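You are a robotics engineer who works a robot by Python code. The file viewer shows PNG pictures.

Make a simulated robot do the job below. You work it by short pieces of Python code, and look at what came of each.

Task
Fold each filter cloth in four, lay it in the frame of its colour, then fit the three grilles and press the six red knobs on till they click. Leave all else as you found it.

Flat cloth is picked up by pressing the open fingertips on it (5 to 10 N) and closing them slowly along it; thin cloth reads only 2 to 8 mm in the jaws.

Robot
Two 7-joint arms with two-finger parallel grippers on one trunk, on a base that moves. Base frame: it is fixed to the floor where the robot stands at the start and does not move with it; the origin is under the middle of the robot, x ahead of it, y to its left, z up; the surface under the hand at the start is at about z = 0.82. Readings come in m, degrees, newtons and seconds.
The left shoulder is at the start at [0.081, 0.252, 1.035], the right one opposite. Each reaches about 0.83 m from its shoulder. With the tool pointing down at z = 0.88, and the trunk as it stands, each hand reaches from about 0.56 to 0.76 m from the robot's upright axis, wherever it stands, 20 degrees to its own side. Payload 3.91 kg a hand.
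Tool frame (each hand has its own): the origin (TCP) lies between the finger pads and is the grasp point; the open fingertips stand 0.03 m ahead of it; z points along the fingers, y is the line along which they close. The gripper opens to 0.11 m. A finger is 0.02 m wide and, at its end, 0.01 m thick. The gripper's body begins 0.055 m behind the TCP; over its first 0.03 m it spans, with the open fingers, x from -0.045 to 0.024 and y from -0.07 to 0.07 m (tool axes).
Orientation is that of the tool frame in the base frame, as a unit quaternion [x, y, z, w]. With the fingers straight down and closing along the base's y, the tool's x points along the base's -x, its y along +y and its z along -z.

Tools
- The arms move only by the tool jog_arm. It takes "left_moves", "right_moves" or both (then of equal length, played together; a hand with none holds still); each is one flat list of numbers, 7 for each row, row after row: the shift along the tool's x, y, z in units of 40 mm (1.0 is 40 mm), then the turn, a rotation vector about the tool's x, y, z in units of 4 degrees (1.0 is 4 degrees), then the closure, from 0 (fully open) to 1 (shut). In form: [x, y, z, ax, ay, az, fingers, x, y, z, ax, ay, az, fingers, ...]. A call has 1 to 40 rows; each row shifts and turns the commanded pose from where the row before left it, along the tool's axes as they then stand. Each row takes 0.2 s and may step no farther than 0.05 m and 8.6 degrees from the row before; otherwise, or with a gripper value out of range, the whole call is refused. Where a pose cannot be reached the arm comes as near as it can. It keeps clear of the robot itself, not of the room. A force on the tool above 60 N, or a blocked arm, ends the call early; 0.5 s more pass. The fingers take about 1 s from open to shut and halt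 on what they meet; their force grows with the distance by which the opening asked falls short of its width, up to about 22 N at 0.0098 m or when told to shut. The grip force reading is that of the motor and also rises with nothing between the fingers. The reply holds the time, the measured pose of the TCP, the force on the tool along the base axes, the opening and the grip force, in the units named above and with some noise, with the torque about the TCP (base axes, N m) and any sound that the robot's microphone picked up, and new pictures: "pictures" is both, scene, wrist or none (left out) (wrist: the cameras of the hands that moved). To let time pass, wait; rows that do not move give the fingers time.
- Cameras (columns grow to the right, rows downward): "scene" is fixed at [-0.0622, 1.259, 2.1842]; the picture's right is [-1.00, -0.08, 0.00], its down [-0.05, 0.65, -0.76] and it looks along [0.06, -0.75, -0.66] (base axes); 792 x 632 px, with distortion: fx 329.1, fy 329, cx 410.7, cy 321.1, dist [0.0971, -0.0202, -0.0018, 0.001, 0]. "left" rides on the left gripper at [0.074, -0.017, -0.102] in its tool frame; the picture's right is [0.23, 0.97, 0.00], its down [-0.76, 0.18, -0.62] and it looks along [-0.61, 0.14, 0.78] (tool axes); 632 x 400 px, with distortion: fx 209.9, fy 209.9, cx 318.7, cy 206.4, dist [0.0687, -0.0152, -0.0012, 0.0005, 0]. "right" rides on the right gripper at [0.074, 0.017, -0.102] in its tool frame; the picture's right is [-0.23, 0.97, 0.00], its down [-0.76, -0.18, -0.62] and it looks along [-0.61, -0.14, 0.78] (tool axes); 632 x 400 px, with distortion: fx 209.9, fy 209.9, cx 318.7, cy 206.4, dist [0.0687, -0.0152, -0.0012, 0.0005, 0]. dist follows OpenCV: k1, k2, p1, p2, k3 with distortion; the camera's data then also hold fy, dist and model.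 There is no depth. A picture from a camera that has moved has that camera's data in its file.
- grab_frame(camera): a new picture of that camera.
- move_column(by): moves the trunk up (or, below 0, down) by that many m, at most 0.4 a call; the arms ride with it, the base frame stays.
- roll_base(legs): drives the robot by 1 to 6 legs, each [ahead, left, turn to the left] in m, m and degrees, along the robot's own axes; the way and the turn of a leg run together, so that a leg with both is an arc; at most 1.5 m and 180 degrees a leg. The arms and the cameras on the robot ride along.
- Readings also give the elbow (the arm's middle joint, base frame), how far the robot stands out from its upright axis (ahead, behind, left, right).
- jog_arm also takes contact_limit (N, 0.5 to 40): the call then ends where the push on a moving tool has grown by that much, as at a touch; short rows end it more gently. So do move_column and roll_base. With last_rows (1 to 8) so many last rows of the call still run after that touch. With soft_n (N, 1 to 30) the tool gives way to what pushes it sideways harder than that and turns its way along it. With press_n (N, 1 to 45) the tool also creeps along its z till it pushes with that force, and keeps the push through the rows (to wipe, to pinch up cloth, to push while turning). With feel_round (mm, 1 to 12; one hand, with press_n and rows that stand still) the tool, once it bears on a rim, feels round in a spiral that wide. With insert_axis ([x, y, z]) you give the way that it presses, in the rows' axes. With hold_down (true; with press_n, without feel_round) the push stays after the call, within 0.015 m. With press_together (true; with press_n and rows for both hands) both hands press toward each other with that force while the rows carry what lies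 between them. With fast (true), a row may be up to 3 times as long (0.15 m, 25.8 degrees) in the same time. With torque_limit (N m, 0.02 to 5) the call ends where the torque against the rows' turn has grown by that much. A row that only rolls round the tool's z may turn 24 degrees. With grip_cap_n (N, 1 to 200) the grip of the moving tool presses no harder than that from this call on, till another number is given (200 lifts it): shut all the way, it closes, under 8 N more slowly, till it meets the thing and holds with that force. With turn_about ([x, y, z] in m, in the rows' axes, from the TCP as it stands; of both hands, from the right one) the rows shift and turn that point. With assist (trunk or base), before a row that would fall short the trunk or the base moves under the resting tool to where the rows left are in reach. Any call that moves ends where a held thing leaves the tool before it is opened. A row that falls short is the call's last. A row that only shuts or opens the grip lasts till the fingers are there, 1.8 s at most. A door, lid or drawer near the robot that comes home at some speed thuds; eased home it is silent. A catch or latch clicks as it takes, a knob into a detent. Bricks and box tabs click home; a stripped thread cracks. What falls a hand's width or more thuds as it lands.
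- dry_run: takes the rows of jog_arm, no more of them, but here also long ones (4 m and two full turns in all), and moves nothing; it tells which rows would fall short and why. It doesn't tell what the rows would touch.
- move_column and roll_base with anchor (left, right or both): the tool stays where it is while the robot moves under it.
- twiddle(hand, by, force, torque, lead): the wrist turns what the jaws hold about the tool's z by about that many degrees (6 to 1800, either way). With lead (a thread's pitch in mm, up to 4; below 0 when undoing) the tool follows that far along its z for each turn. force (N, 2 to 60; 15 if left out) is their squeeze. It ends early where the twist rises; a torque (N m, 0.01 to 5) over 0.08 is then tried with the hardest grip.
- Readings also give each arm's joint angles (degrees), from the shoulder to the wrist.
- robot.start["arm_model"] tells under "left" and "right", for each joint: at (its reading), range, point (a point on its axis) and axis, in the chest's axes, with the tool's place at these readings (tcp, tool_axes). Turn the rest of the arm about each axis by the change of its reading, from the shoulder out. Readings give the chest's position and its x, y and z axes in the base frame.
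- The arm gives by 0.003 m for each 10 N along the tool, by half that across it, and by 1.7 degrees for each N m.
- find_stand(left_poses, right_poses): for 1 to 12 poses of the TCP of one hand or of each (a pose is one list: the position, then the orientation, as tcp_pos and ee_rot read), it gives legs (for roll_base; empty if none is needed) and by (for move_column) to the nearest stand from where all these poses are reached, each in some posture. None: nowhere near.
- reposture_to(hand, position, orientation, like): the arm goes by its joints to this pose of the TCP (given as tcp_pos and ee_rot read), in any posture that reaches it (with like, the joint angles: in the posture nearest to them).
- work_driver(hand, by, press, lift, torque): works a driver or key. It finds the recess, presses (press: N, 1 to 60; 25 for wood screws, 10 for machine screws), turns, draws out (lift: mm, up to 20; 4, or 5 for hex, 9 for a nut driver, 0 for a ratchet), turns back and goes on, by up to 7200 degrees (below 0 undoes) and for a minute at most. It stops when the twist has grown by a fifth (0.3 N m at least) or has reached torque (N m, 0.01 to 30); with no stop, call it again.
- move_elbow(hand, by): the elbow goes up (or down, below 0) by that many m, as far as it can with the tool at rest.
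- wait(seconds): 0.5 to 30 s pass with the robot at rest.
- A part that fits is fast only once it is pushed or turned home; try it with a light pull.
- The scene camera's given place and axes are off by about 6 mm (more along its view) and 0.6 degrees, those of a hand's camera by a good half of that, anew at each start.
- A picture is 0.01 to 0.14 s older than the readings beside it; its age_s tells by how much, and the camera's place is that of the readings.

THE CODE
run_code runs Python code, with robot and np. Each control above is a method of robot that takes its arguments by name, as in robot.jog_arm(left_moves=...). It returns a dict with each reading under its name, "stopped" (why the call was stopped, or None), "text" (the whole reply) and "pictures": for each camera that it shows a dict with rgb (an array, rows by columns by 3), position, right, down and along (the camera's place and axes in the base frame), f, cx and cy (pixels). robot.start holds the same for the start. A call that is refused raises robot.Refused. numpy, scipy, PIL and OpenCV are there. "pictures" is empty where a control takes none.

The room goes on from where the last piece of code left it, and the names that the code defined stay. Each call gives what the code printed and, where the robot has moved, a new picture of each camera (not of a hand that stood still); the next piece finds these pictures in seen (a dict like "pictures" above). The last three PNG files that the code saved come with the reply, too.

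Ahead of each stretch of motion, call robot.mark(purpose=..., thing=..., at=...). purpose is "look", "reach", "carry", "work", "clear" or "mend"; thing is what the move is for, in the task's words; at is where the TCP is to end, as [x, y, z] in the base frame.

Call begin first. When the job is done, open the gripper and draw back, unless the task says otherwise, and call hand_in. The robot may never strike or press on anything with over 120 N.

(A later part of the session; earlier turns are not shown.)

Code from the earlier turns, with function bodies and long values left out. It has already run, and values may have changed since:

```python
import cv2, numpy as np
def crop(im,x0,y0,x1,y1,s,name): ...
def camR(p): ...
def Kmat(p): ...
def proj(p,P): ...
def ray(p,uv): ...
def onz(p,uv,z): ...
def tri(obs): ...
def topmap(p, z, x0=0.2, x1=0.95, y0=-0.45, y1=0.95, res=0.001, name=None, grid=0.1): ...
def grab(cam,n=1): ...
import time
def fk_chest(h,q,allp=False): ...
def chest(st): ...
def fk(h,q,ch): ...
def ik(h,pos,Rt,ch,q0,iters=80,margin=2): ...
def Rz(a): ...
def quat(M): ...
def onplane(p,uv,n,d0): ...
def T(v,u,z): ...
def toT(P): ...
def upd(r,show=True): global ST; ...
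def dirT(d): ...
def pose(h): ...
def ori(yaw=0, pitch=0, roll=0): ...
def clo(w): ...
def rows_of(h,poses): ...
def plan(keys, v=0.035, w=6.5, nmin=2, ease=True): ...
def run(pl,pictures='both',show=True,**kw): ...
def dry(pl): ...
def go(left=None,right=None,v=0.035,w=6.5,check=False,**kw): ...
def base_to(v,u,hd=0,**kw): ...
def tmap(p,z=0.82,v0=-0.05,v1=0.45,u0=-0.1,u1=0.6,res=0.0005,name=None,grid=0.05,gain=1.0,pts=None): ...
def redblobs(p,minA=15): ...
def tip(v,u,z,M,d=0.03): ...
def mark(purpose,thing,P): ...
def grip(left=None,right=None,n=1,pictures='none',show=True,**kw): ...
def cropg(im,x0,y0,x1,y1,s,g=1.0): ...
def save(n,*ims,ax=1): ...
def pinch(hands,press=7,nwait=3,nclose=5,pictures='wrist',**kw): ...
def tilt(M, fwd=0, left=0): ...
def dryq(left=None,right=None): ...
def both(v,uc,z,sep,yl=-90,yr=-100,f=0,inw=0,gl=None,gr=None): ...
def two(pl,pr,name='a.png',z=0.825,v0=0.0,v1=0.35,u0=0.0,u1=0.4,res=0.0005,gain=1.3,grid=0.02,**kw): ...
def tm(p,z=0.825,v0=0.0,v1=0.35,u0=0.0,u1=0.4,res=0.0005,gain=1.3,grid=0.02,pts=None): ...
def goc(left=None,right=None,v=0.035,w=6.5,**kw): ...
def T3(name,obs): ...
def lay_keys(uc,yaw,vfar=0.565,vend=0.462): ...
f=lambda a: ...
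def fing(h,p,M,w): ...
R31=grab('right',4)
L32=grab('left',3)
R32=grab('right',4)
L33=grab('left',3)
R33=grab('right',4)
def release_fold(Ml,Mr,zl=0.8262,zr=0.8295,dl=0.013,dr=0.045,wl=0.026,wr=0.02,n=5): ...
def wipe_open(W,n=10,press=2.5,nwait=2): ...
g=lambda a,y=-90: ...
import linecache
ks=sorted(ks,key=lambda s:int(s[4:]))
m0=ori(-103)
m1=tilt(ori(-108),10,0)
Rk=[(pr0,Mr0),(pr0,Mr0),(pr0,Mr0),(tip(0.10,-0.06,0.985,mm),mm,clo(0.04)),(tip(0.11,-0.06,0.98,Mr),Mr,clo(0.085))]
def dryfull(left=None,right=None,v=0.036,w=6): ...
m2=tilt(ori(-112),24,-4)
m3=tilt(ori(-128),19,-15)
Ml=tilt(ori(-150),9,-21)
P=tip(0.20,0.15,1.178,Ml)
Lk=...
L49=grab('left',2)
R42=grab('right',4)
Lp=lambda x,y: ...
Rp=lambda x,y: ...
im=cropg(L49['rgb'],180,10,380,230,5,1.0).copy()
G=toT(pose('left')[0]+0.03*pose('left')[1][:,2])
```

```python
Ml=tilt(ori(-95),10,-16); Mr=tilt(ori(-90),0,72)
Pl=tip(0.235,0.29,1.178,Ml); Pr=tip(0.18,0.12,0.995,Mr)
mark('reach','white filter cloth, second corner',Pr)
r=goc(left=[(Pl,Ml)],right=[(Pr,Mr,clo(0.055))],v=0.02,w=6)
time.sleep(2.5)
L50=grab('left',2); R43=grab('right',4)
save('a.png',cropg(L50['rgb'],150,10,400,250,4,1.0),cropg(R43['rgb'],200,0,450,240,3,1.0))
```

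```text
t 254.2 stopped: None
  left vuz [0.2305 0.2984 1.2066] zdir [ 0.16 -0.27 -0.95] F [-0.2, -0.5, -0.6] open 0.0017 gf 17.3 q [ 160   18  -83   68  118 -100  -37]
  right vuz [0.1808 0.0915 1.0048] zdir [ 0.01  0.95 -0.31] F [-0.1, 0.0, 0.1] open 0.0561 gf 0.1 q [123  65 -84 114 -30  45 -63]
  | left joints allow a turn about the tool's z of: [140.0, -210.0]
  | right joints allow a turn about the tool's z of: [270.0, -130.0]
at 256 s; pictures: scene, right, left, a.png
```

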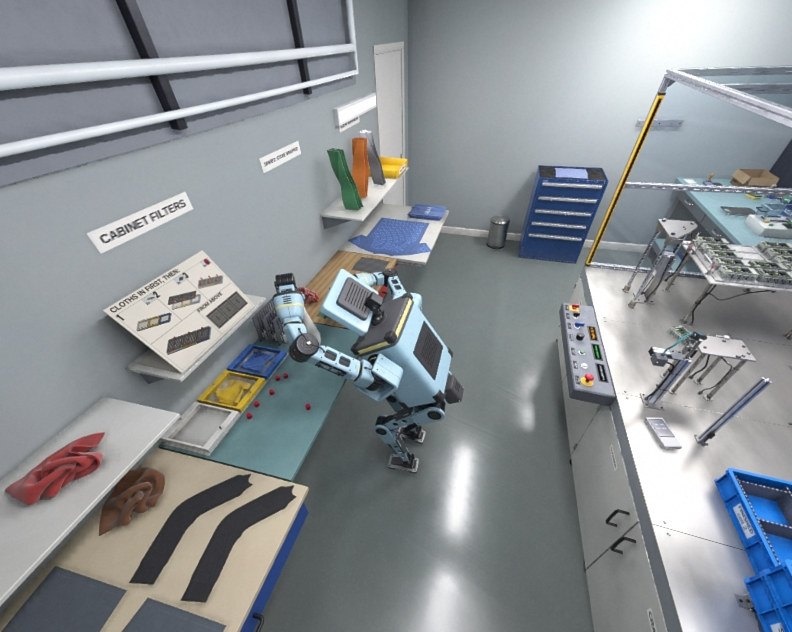

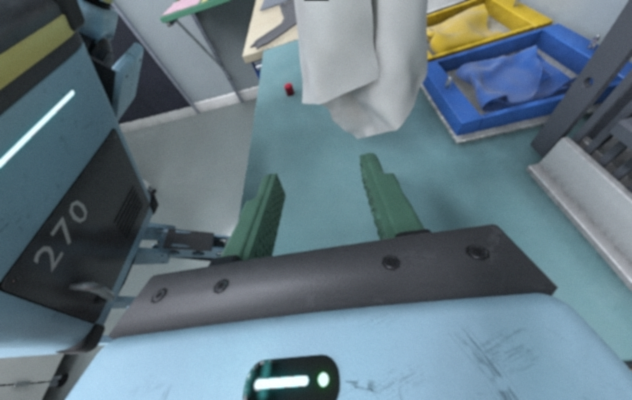

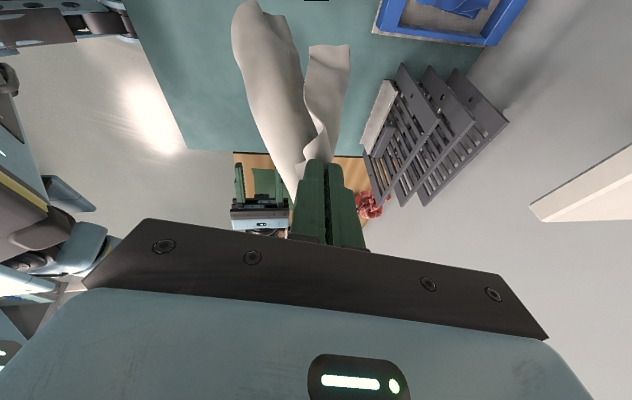

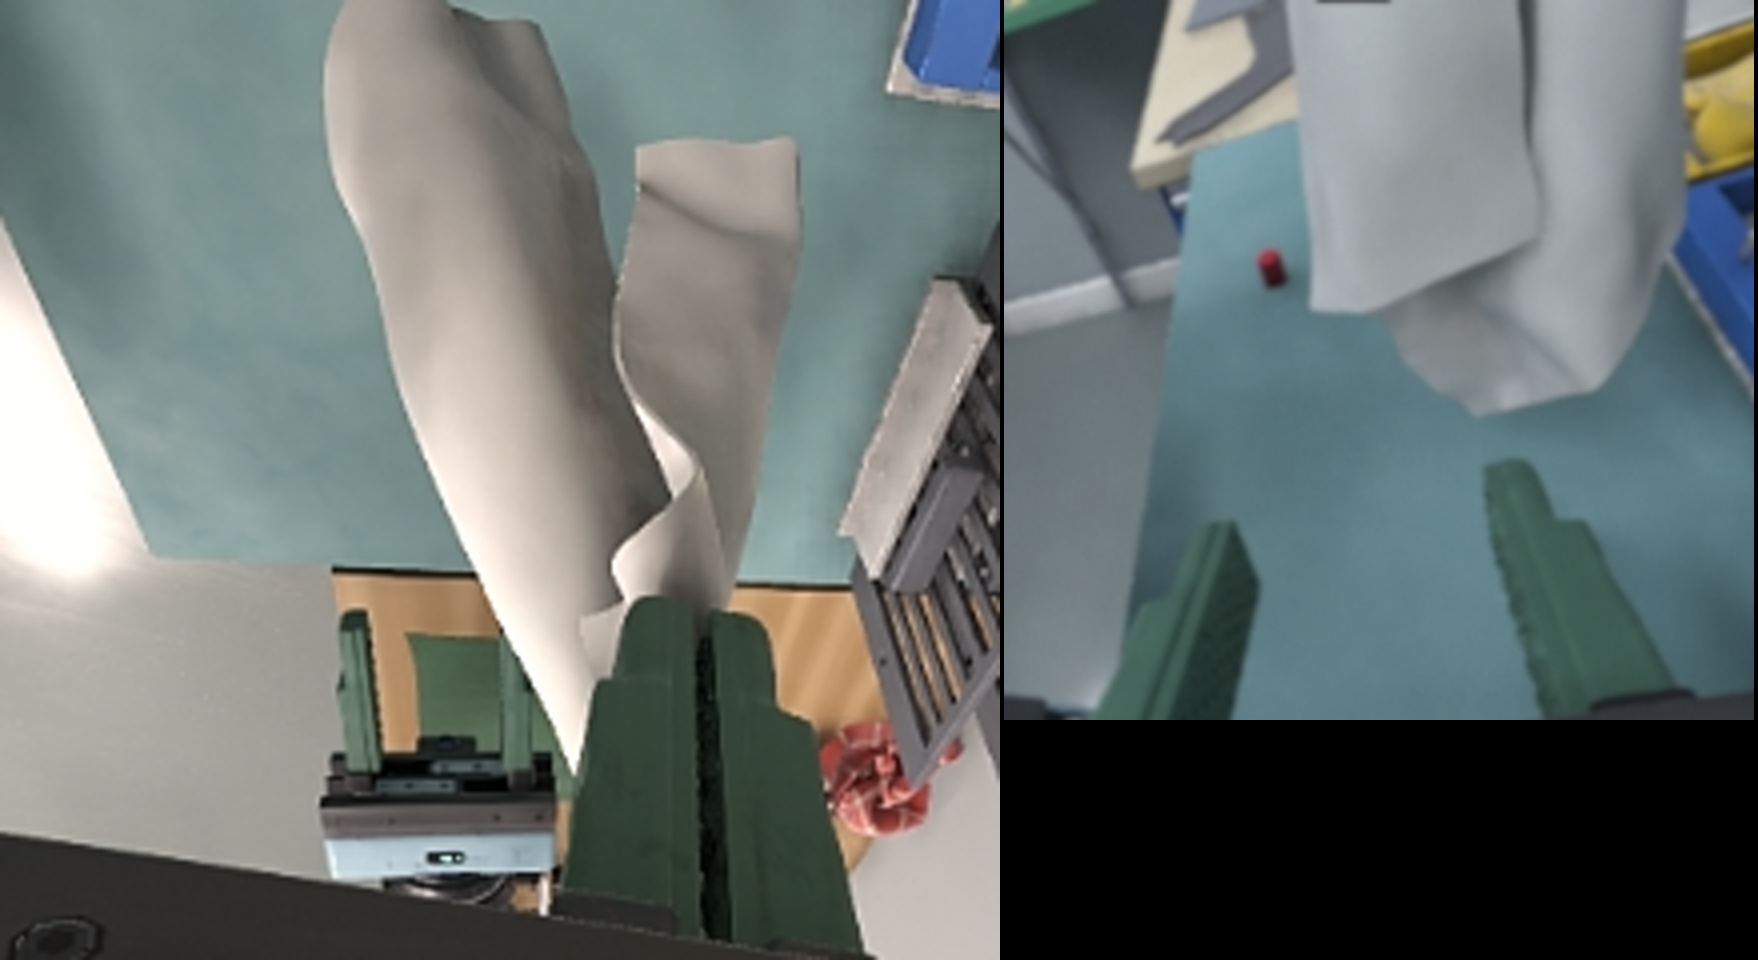

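```python
time.sleep(1.0)
L50=grab('left',3); R43=grab('right',8); S3=grab('scene',6)
im=cropg(L50['rgb'],180,0,400,220,4.5,1.0).copy()
G=toT(pose('left')[0]+0.03*pose('left')[1][:,2]); print('G',G)
for nm,uv,col in [('foldL',(302.7,101.7),(255,0,0)),('corner',(377,80),(0,255,0)),('low',(358,137.7),(0,0,255)),('x',(397,130),(255,255,0))]:
    d=ray(R43,uv)[0]
    for t in np.arange(0.20,0.40,0.02):
        X=R43['position']+d*t; q=proj(L50,X); x=toT(X)
        px=(int((q[0]-180)*4.5),int((q[1])*4.5))
        cv2.circle(im,px,4,col,-1); cv2.putText(im,'%.2f/%.2f'%(t,np.linalg.norm(x-G)),(px[0]+6,px[1]),0,0.45,col,1)
        if int(round(t*100))%4==0: print(nm,round(t,2),x,round(np.linalg.norm(x-G),3))
save('a.png',im,cropg(R43['rgb'],280,0,440,160,5,0.8))
uv=proj(S3,T(0.23,0.28,1.0))
save('b.png',cropg(S3['rgb'],int(uv[0])-40,int(uv[1])-50,int(uv[0])+40,int(uv[1])+50,9,1.0))
```

```text
G [0.2355 0.2902 1.1781]
foldL 0.2 [0.1754 0.1897 1.0087] 0.206
foldL 0.24 [0.1711 0.2244 0.9893] 0.21
foldL 0.28 [0.1667 0.2591 0.9699] 0.221
foldL 0.32 [0.1624 0.2938 0.9505] 0.239
foldL 0.36 [0.158  0.3286 0.9312] 0.262
corner 0.2 [0.2362 0.188  1.0111] 0.196
corner 0.24 [0.244  0.2224 0.9922] 0.198
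corner 0.28 [0.2518 0.2568 0.9733] 0.208
corner 0.32 [0.2596 0.2912 0.9544] 0.225
corner 0.36 [0.2674 0.3255 0.9355] 0.247
low 0.2 [0.2165 0.1684 0.9774] 0.236
low 0.24 [0.2204 0.1988 0.9517] 0.245
low 0.28 [0.2243 0.2293 0.9261] 0.26
low 0.32 [0.2281 0.2597 0.9004] 0.279
low 0.36 [0.232  0.2902 0.8748] 0.303
x 0.2 [0.248  0.1634 0.9802] 0.235
x 0.24 [0.2582 0.1928 0.9551] 0.244
x 0.28 [0.2684 0.2223 0.93  ] 0.259
x 0.32 [0.2785 0.2517 0.9049] 0.279
x 0.36 [0.2887 0.2812 0.8799] 0.303
at 256 s; pictures: a.png, b.png
```

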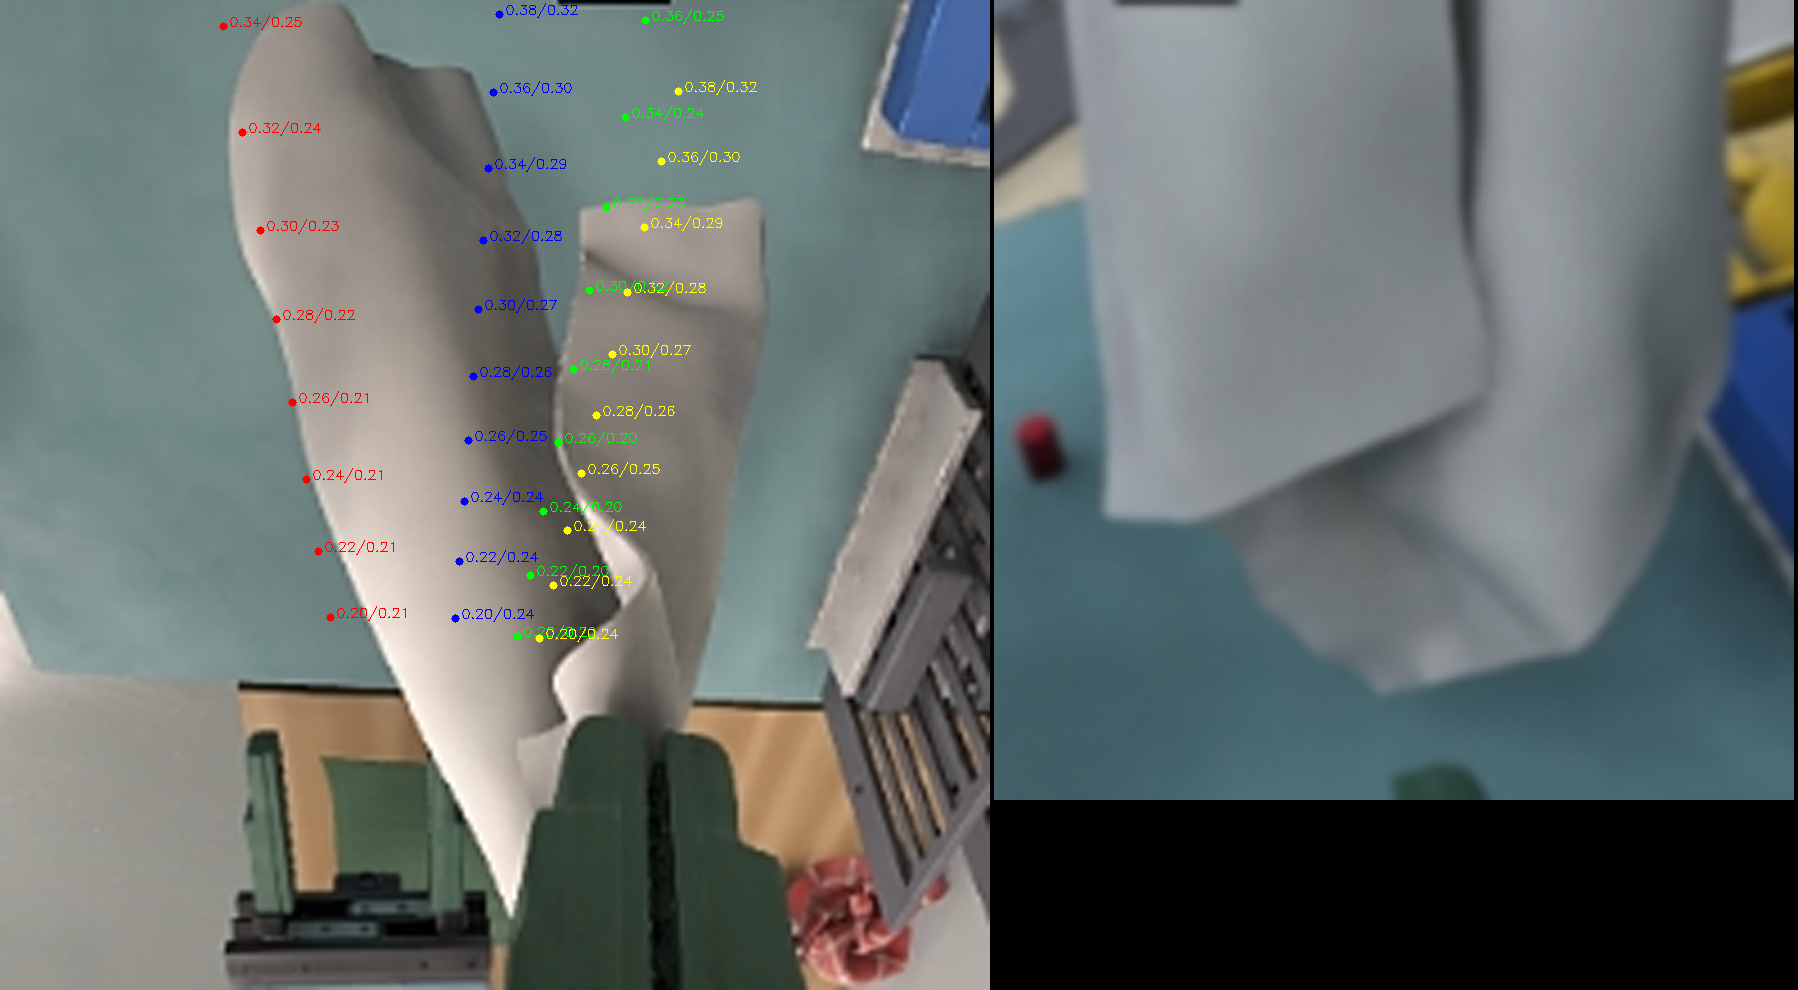

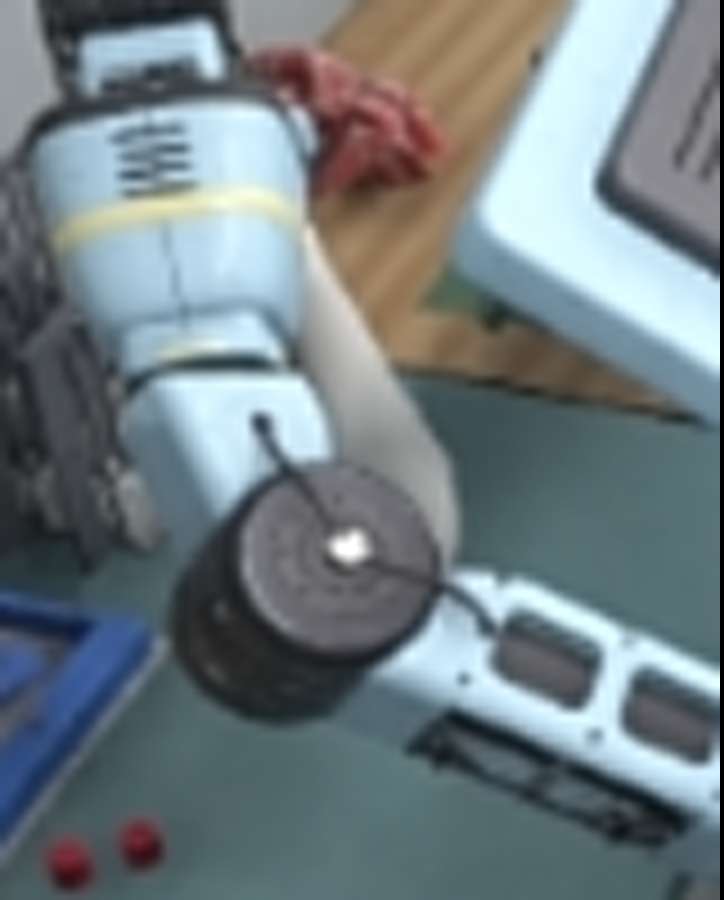

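```python
G0=T(0.198,0.149,1.1728); G1=T(*G)
def rotcam(p,G0,G1,a):
    q=dict(p); Rr=Rz(a)
    q['position']=G1+Rr@(p['position']-G0)
    for k in('right','down','along'): q[k]=Rr@np.array(p[k])
    return q
q=rotcam(R42,G0,G1,55)
print(toT(q['position']),toT(R43['position']))
for nm,a,b in [('corner',(395,132.5),(377,80)),('fold',(402.5,87.5),(302.7,101.7)),('low',(353.7,142.5),(397,130)),('low2',(353.7,142.5),(358,137.7)),('low3',(345,145),(358,137.7))]:
    X=T3(nm,[(q,a),(R43,b)]); print(np.linalg.norm(X-G1))
save('a.png',np.rot90(cropg(R42['rgb'],330,50,632,230,3,0.8),1),cropg(R43['rgb'],280,0,440,160,5,0.8))
```

```text
[ 0.3961 -0.0179  1.0747] [0.1972 0.0161 1.1056]
corner [0.2473 0.2376 0.9827] [[np.float64(0.8), np.float64(0.3)], [np.float64(-0.1), np.float64(1.2)]]
0.2027749984535583
fold [0.1669 0.2571 0.9708] [[np.float64(0.1), np.float64(0.0)], [np.float64(0.0), np.float64(0.2)]]
0.22087373719078637
low [0.267  0.2182 0.9349] [[np.float64(-0.8), np.float64(-0.4)], [np.float64(0.2), np.float64(-1.1)]]
0.2555986483633028
low2 [0.2317 0.2767 0.8945] [[np.float64(-3.4), np.float64(-2.0)], [np.float64(0.7), np.float64(-4.8)]]
0.28398460855231455
low3 [0.2321 0.2895 0.8768] [[np.float64(-0.6), np.float64(-0.3)], [np.float64(0.1), np.float64(-0.7)]]
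0.3014020035367396
at 256 s; pictures: a.png
```

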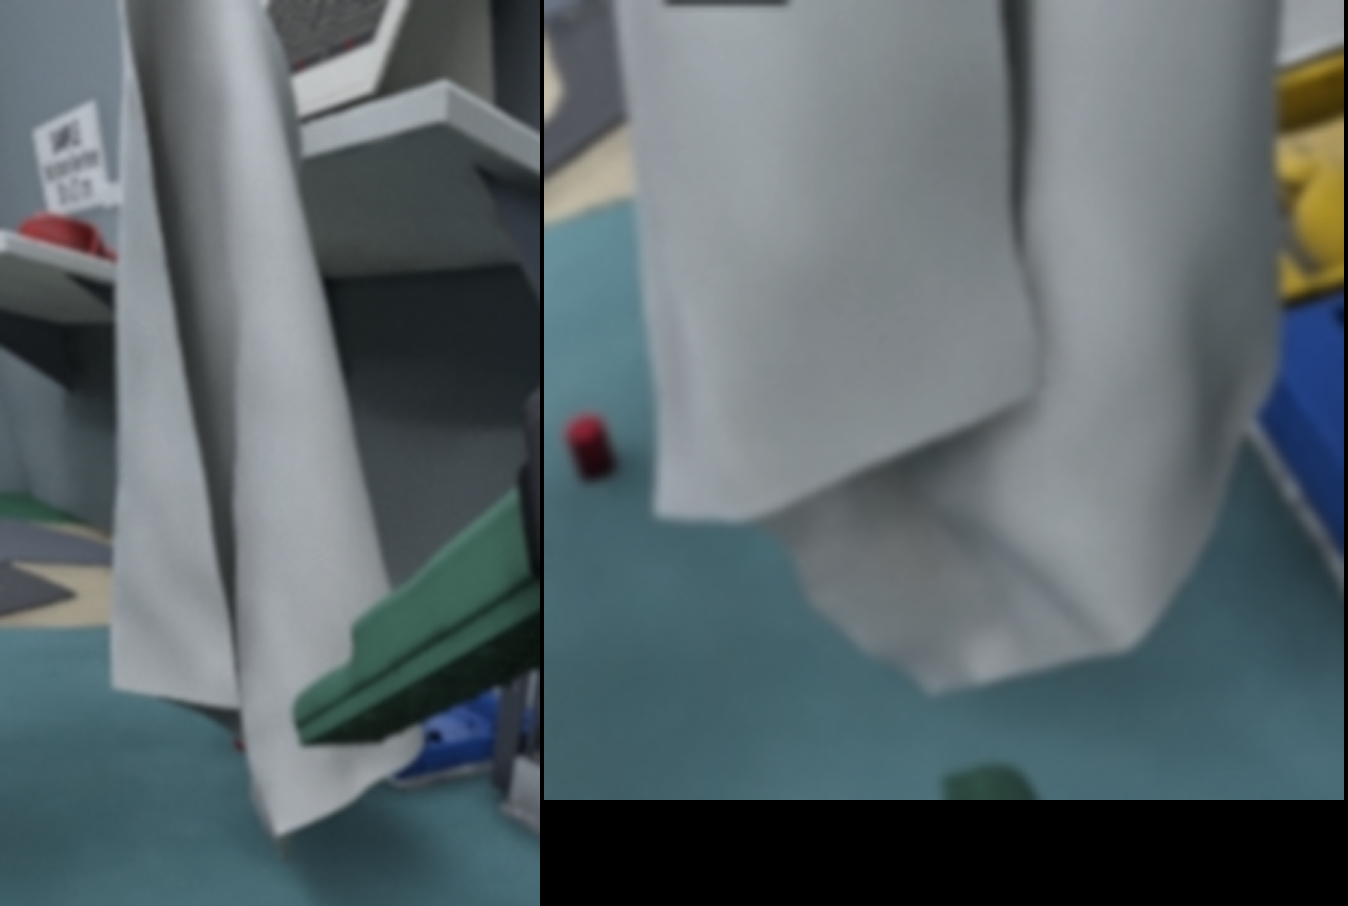

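```python
save('a.png',np.rot90(cropg(R31['rgb'],330,40,632,220,3,0.9),1),np.rot90(cropg(R32['rgb'],330,40,632,220,3,0.9),1),cropg(L32['rgb'],200,0,400,220,4,1.0))
two(L33,R33,name='b.png',v0=0.08,v1=0.38,u0=0.02,u1=0.38,z=0.83,res=0.00045)
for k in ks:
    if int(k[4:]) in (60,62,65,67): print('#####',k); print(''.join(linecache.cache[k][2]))
```

```text
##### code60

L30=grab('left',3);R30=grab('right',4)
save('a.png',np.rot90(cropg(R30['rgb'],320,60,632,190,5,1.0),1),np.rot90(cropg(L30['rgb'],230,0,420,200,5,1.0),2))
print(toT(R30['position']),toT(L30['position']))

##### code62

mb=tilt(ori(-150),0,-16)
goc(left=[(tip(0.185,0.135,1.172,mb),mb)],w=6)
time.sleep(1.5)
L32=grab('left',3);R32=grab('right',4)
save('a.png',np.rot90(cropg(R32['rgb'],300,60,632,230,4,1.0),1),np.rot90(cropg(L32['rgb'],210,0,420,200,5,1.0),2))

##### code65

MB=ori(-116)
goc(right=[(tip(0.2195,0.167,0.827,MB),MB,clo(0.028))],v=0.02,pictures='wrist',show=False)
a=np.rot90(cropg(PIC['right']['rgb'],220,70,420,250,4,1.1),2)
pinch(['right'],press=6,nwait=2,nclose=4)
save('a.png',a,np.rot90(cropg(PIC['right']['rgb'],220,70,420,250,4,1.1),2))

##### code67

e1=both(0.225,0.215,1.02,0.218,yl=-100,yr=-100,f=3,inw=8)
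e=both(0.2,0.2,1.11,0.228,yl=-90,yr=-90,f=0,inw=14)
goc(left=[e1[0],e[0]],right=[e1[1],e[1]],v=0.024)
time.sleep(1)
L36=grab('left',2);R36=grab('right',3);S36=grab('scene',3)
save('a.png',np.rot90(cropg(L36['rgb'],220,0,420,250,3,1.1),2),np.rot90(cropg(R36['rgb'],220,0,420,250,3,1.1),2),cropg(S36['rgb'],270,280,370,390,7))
at 256 s; pictures: a.png, b.png
```

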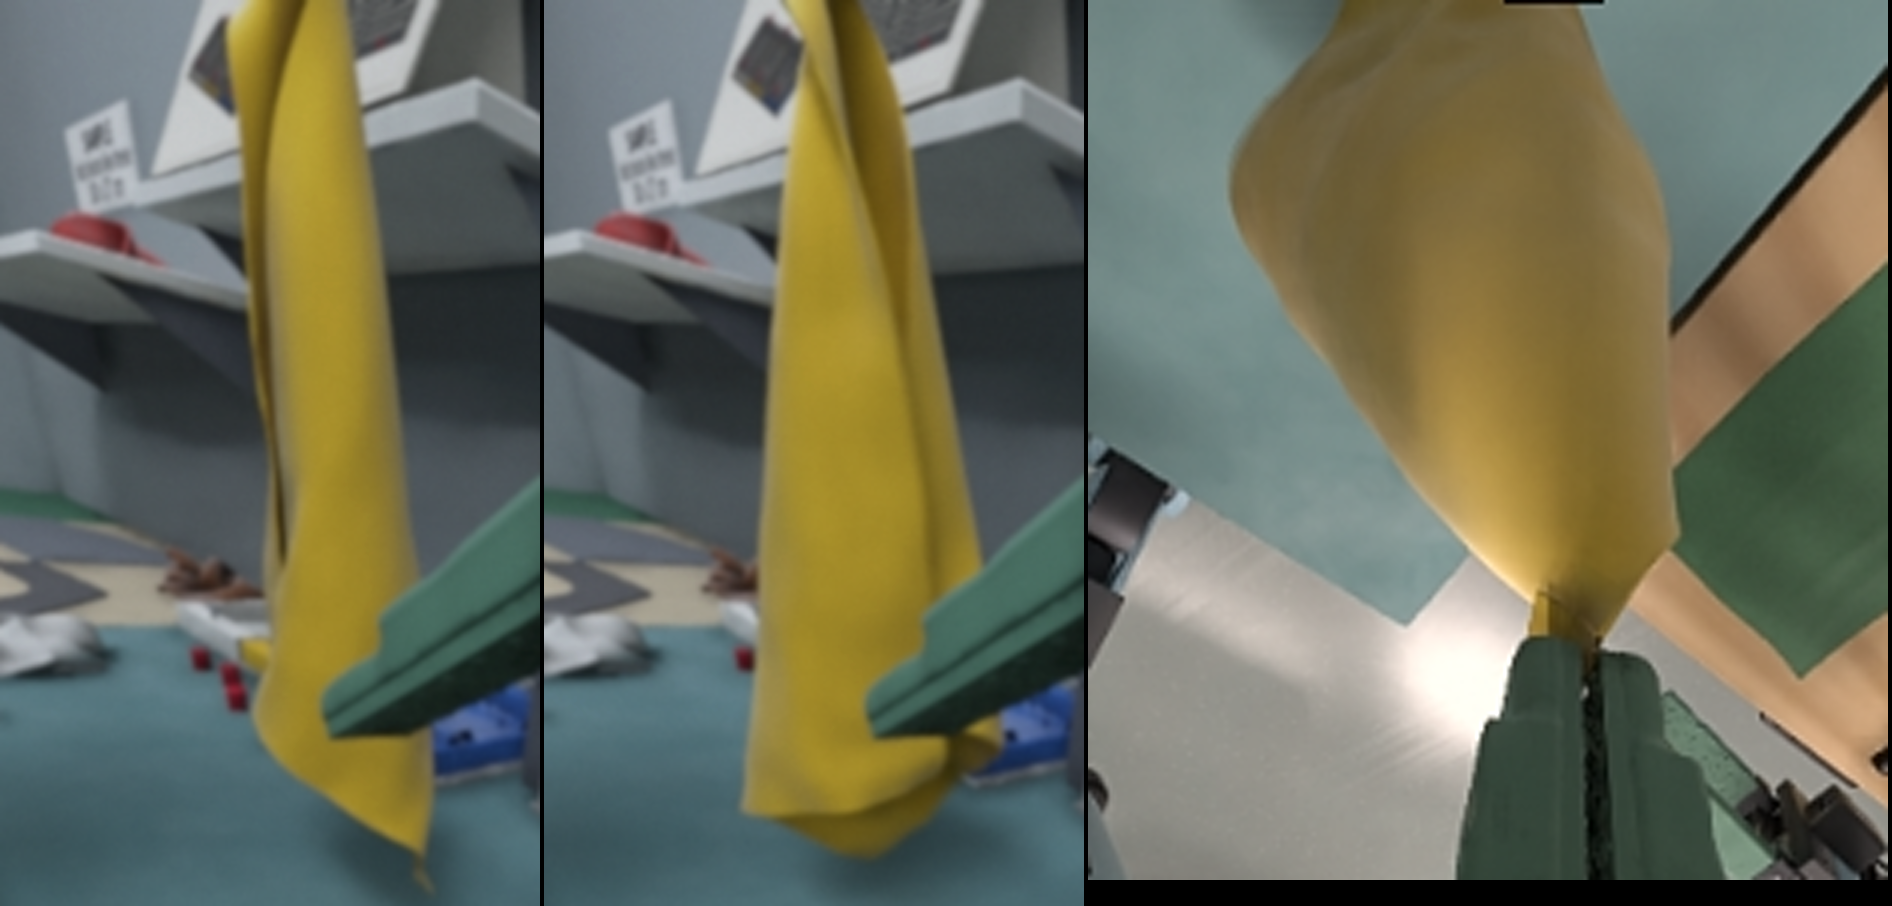

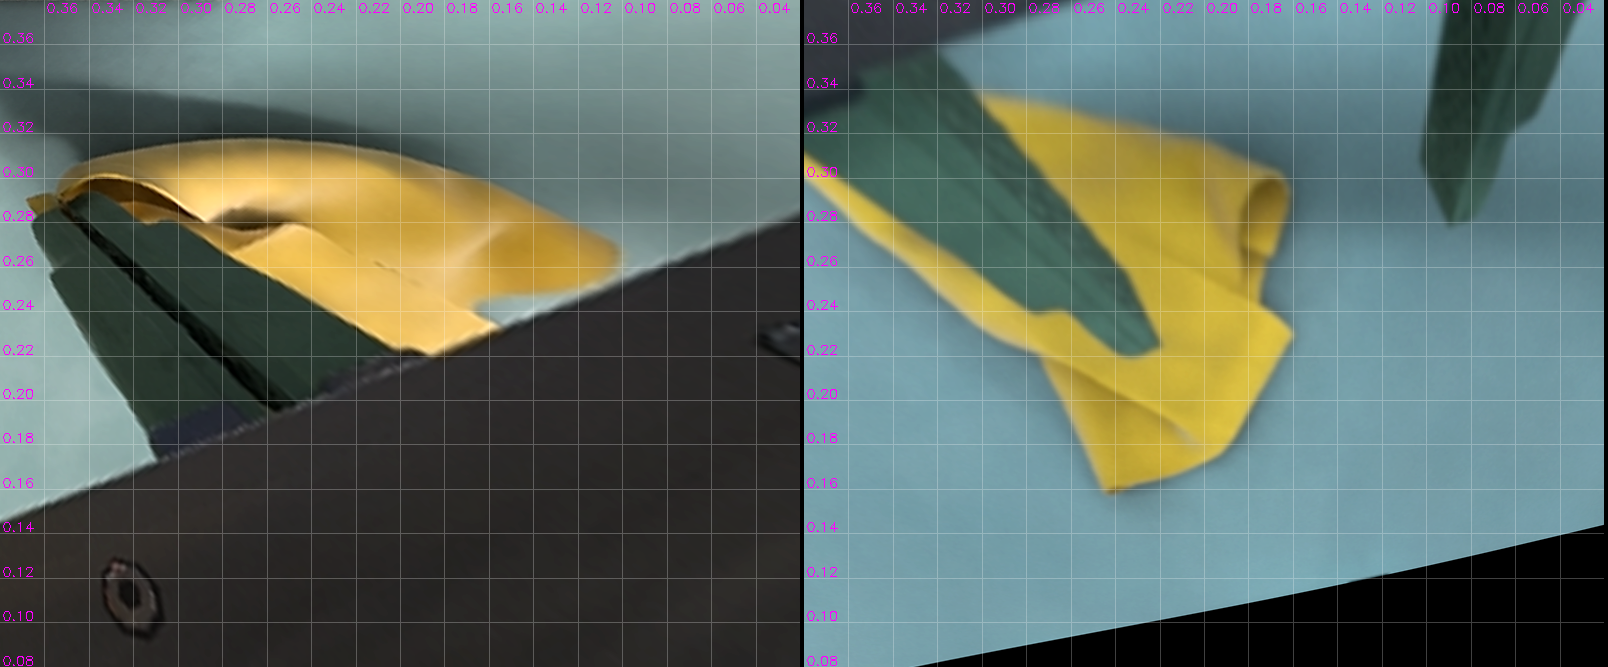

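```python
Mr=tilt(ori(-90),0,72)
for (yw,fw,lf,v,u) in [(-180,42,-8,0.30,0.24),(-170,42,-5,0.31,0.26),(-165,45,0,0.31,0.28),(-150,40,10,0.30,0.30)]:
    Ml=tilt(ori(yw),fw,lf); mm=tilt(ori((yw-95)/2),(fw+10)/2,(lf-16)/2)
    print(yw,fw,lf,v,u,dirT(Ml[:,0]),dryfull(left=[(tip(0.27,0.29,1.18,mm),mm),(tip(v,u,1.18,Ml),Ml)],right=[(tip(0.19,0.09,0.995,Mr),Mr),(tip(0.21,0.06,1.0,Mr),Mr)]))
```

```text
-180 42 -8 0.3 0.24 [0.7436 0.0488 0.6669] (18, 'every row is in reach')
-170 42 -5 0.31 0.26 [0.7373 0.2031 0.6443] (16, 'every row is in reach')
-165 45 0 0.31 0.28 [0.683  0.2588 0.683 ] (16, 'every row is in reach')
-150 40 10 0.3 0.3 [0.6348 0.4422 0.6337] (14, 'every row is in reach')
at 256 s; pictures: scene
```

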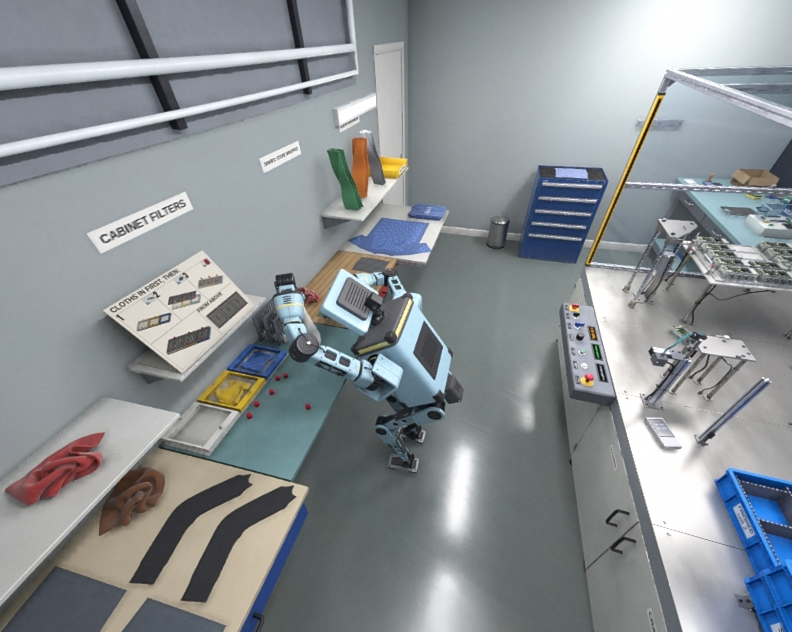

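```python
Ml=tilt(ori(-165),45,0); mm=tilt(ori(-130),28,-8)
P=tip(0.295,0.28,1.18,Ml)
mark('work','white filter cloth, let its side corner hang free',P)
r=goc(left=[(tip(0.268,0.287,1.18,mm),mm),(P,Ml)],v=0.02,w=6)
time.sleep(2.5)
L51=grab('left',2); R44=grab('right',5); S3=grab('scene',4)
uv=proj(S3,T(0.28,0.28,1.0))
save('a.png',cropg(L51['rgb'],180,60,460,280,3.5,1.0),cropg(R44['rgb'],280,0,500,200,4,0.9))
save('b.png',cropg(S3['rgb'],int(uv[0])-40,int(uv[1])-50,int(uv[0])+40,int(uv[1])+50,9,1.0))
```

```text
t 260.0 stopped: None
  left vuz [0.274  0.2796 1.2006] zdir [ 0.71  0.   -0.71] F [-0.4, -0.4, -1.4] open 0.0017 gf 17.6 q [157  16 -80  86  78 -95 -97]
  right vuz [0.1808 0.091  1.0046] zdir [ 0.    0.95 -0.31] F [0.0, -0.1, 0.2] open 0.0561 gf 0.0 q [123  65 -84 114 -30  45 -64]
  | left joints allow a turn about the tool's z of: [70.0, -280.0]
at 263 s; pictures: scene, left, a.png, b.png
```

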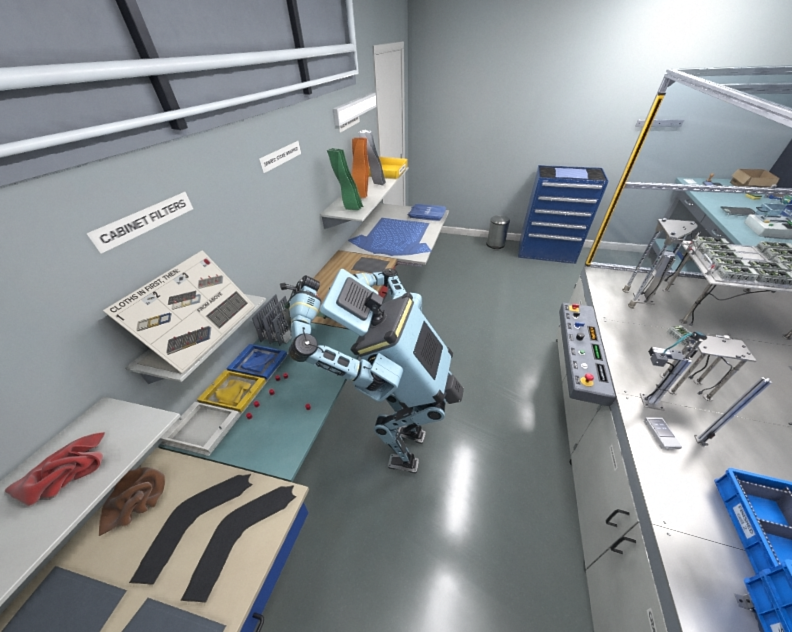

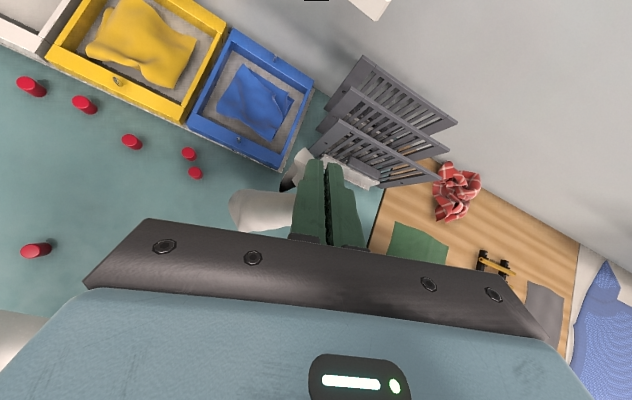

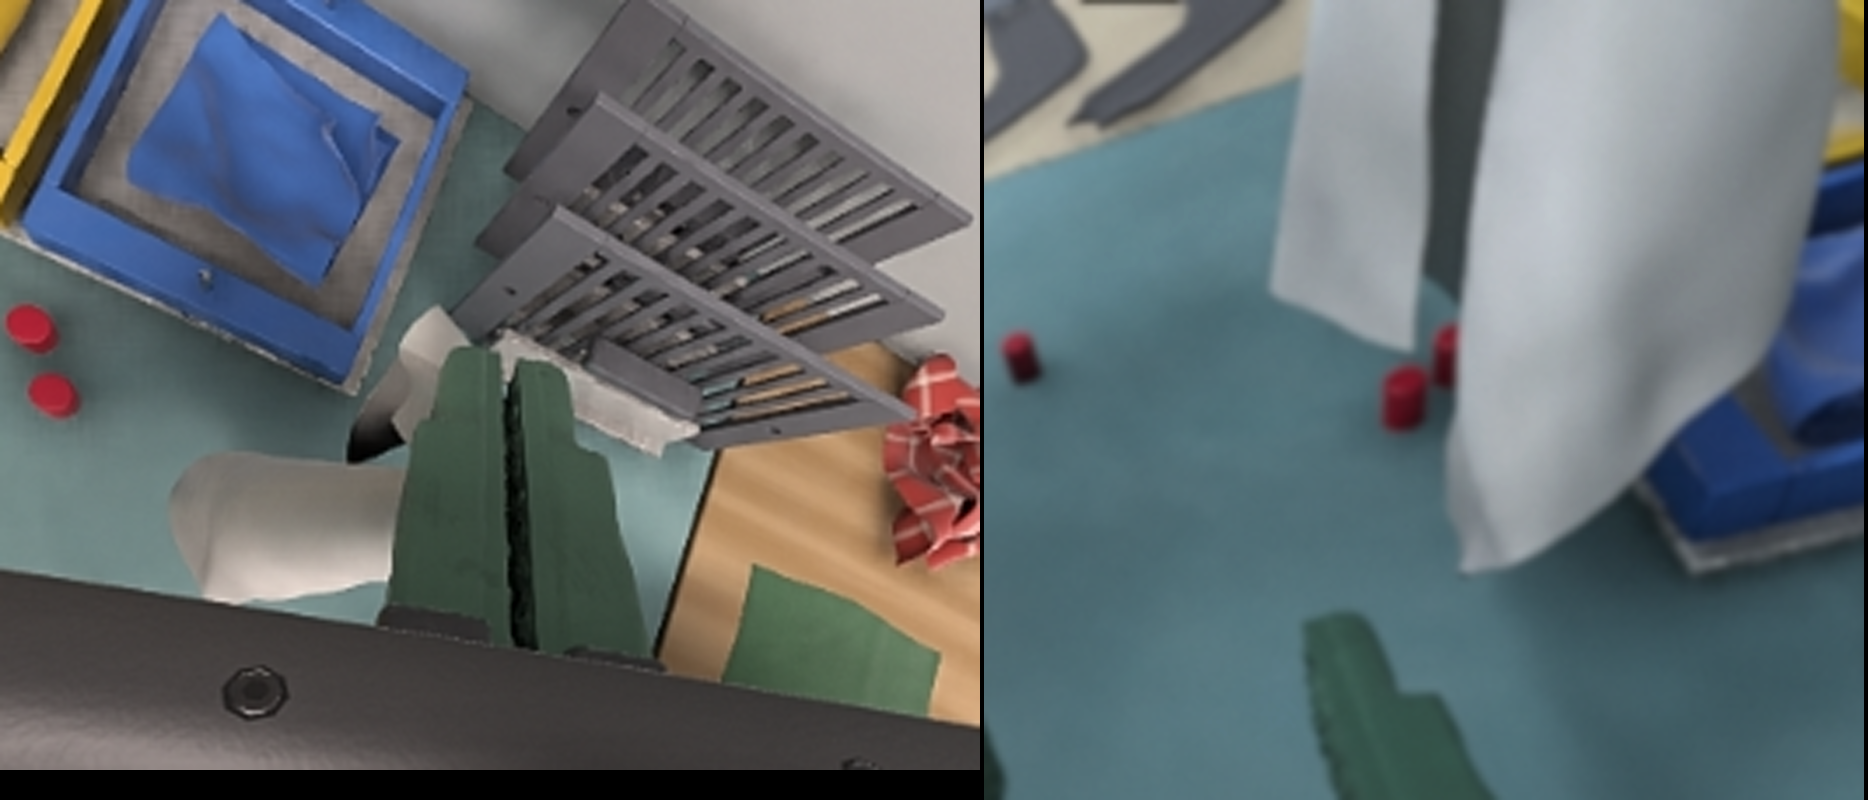

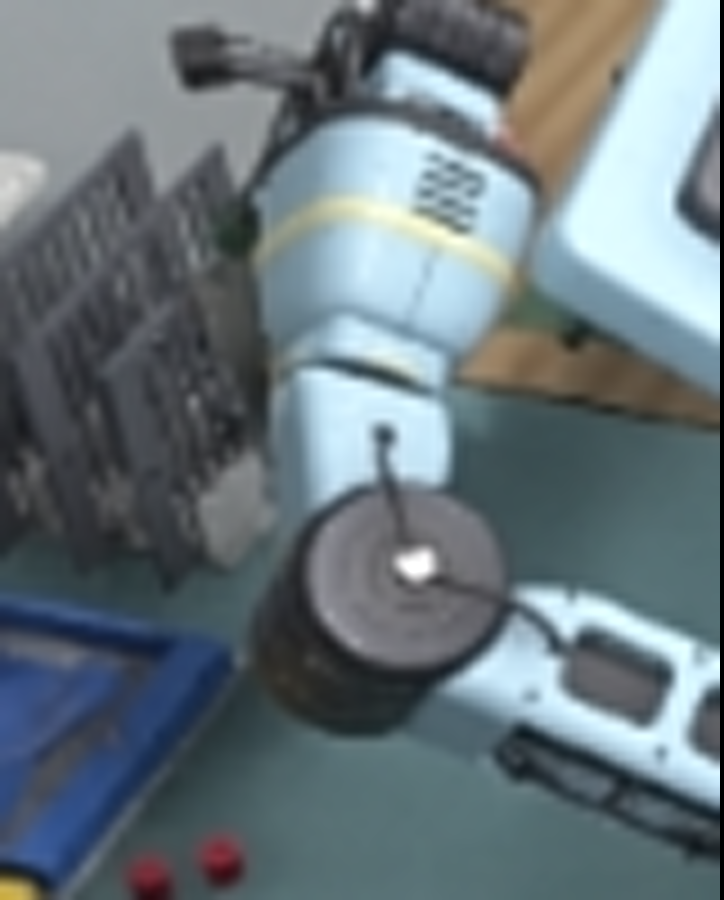

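```python
L51=grab('left',4); R44=grab('right',8)
G=toT(pose('left')[0]+0.03*pose('left')[1][:,2]); print('G',G,toT(L51['position']))
im=cropg(L51['rgb'],210,130,350,270,7,1.0).copy()
Rp=lambda x,y:(280+(x-984)/4,y/4)
for nm,uv,col in [('fold',Rp(1272,290),(255,0,0)),('corner',Rp(1412,348),(0,255,0)),('low',Rp(1465,572),(0,0,255)),('edge',Rp(1437,0),(255,255,0))]:
    d=ray(R44,uv)[0]
    for t in np.arange(0.22,0.42,0.02):
        X=R44['position']+d*t; q=proj(L51,X); x=toT(X)
        px=(int((q[0]-210)*7),int((q[1]-130)*7))
        cv2.circle(im,px,4,col,-1); cv2.putText(im,'%.2f/%.2f'%(t,np.linalg.norm(x-G)),(px[0]+6,px[1]),0,0.45,col,1)
        if nm in('fold','corner') or int(round(t*100))%4==0: print(nm,round(t,2),x,round(np.linalg.norm(x-G),3))
save('a.png',im,cropg(R44['rgb'],330,0,480,160,5,0.8))
```

```text
G [0.2952 0.2796 1.1794] [0.2491 0.3163 1.3194]
fold 0.22 [0.2204 0.2126 1.0094] 0.198
fold 0.24 [0.2225 0.2304 1.0006] 0.199
fold 0.26 [0.2246 0.2483 0.9919] 0.203
fold 0.28 [0.2267 0.2662 0.9831] 0.208
fold 0.3 [0.2288 0.284  0.9744] 0.216
fold 0.32 [0.2309 0.3019 0.9656] 0.224
fold 0.34 [0.233  0.3197 0.9569] 0.234
fold 0.36 [0.2352 0.3376 0.9481] 0.246
fold 0.38 [0.2373 0.3555 0.9394] 0.258
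fold 0.4 [0.2394 0.3733 0.9307] 0.272
corner 0.22 [0.2476 0.2003 0.9963] 0.205
corner 0.24 [0.2522 0.217  0.9864] 0.207
corner 0.26 [0.2567 0.2338 0.9765] 0.212
corner 0.28 [0.2613 0.2505 0.9665] 0.218
corner 0.3 [0.2659 0.2672 0.9566] 0.225
corner 0.32 [0.2705 0.284  0.9467] 0.234
corner 0.34 [0.2751 0.3007 0.9367] 0.244
corner 0.36 [0.2797 0.3175 0.9268] 0.256
corner 0.38 [0.2842 0.3342 0.9169] 0.268
corner 0.4 [0.2888 0.351  0.9069] 0.282
low 0.24 [0.2599 0.1838 0.9458] 0.255
low 0.28 [0.2704 0.2117 0.9191] 0.27
low 0.32 [0.2809 0.2397 0.8925] 0.29
low 0.36 [0.2913 0.2676 0.8658] 0.314
low 0.4 [0.3018 0.2955 0.8392] 0.341
edge 0.24 [0.2581 0.2384 1.0388] 0.151
edge 0.28 [0.2683 0.2755 1.0277] 0.154
edge 0.32 [0.2784 0.3125 1.0166] 0.167
edge 0.36 [0.2886 0.3496 1.0055] 0.188
edge 0.4 [0.2987 0.3867 0.9943] 0.214
at 263 s; pictures: a.png
```

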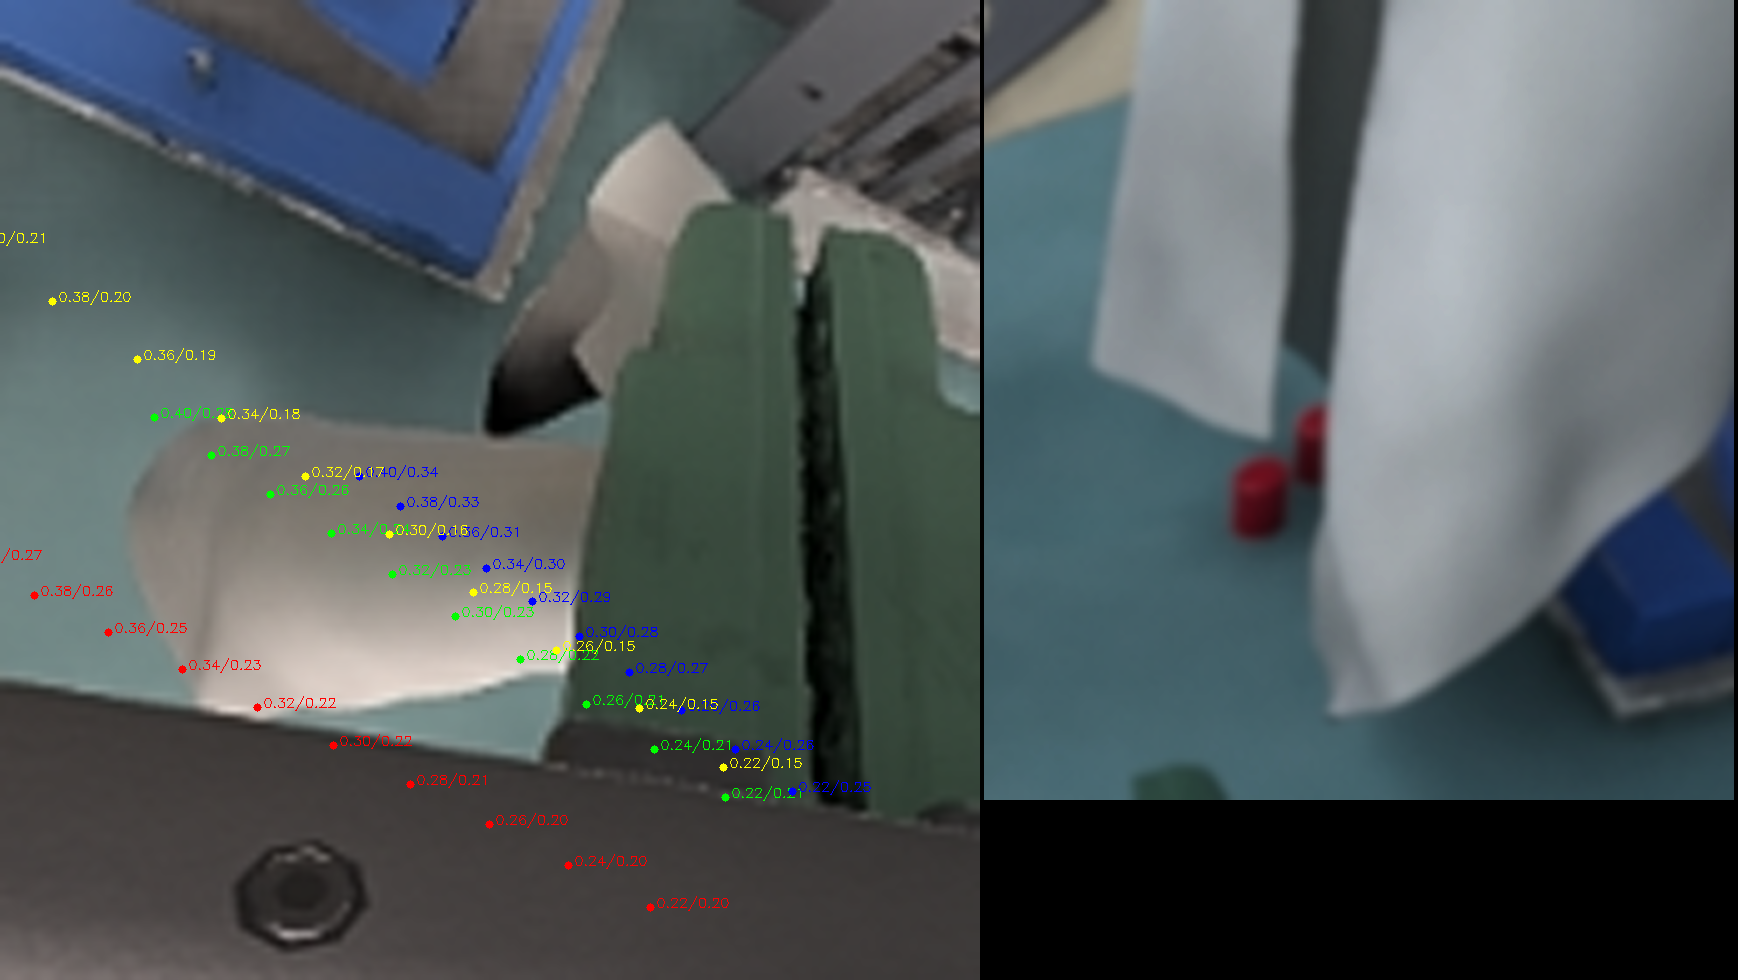

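```python
Mr=tilt(ori(-90),0,72)
P=tip(0.2475,0.188,1.0,Mr)
mark('reach','white filter cloth, second corner',tip(0.2475,0.26,0.98,Mr))
r=goc(right=[(P,Mr,clo(0.036))],v=0.025)
R45=grab('right',8); L52=grab('left',3)
save('a.png',cropg(R45['rgb'],250,20,450,220,5,0.8),cropg(L52['rgb'],210,130,400,270,4,1.0))
```

```text
t 264.5 stopped: None
  left vuz [0.2743 0.2799 1.2013] zdir [ 0.71  0.   -0.71] F [-0.4, -0.1, -0.9] open 0.0017 gf 17.7 q [157  16 -80  86  78 -95 -97]
  right vuz [0.2478 0.1598 1.0089] zdir [ 0.    0.95 -0.31] F [0.1, 0.2, 0.1] open 0.035 gf 0.1 q [124  48 -85 100 -32  43 -62]
  | right joints allow a turn about the tool's z of: [280.0, -130.0]
at 265 s; pictures: scene, right, a.png
```

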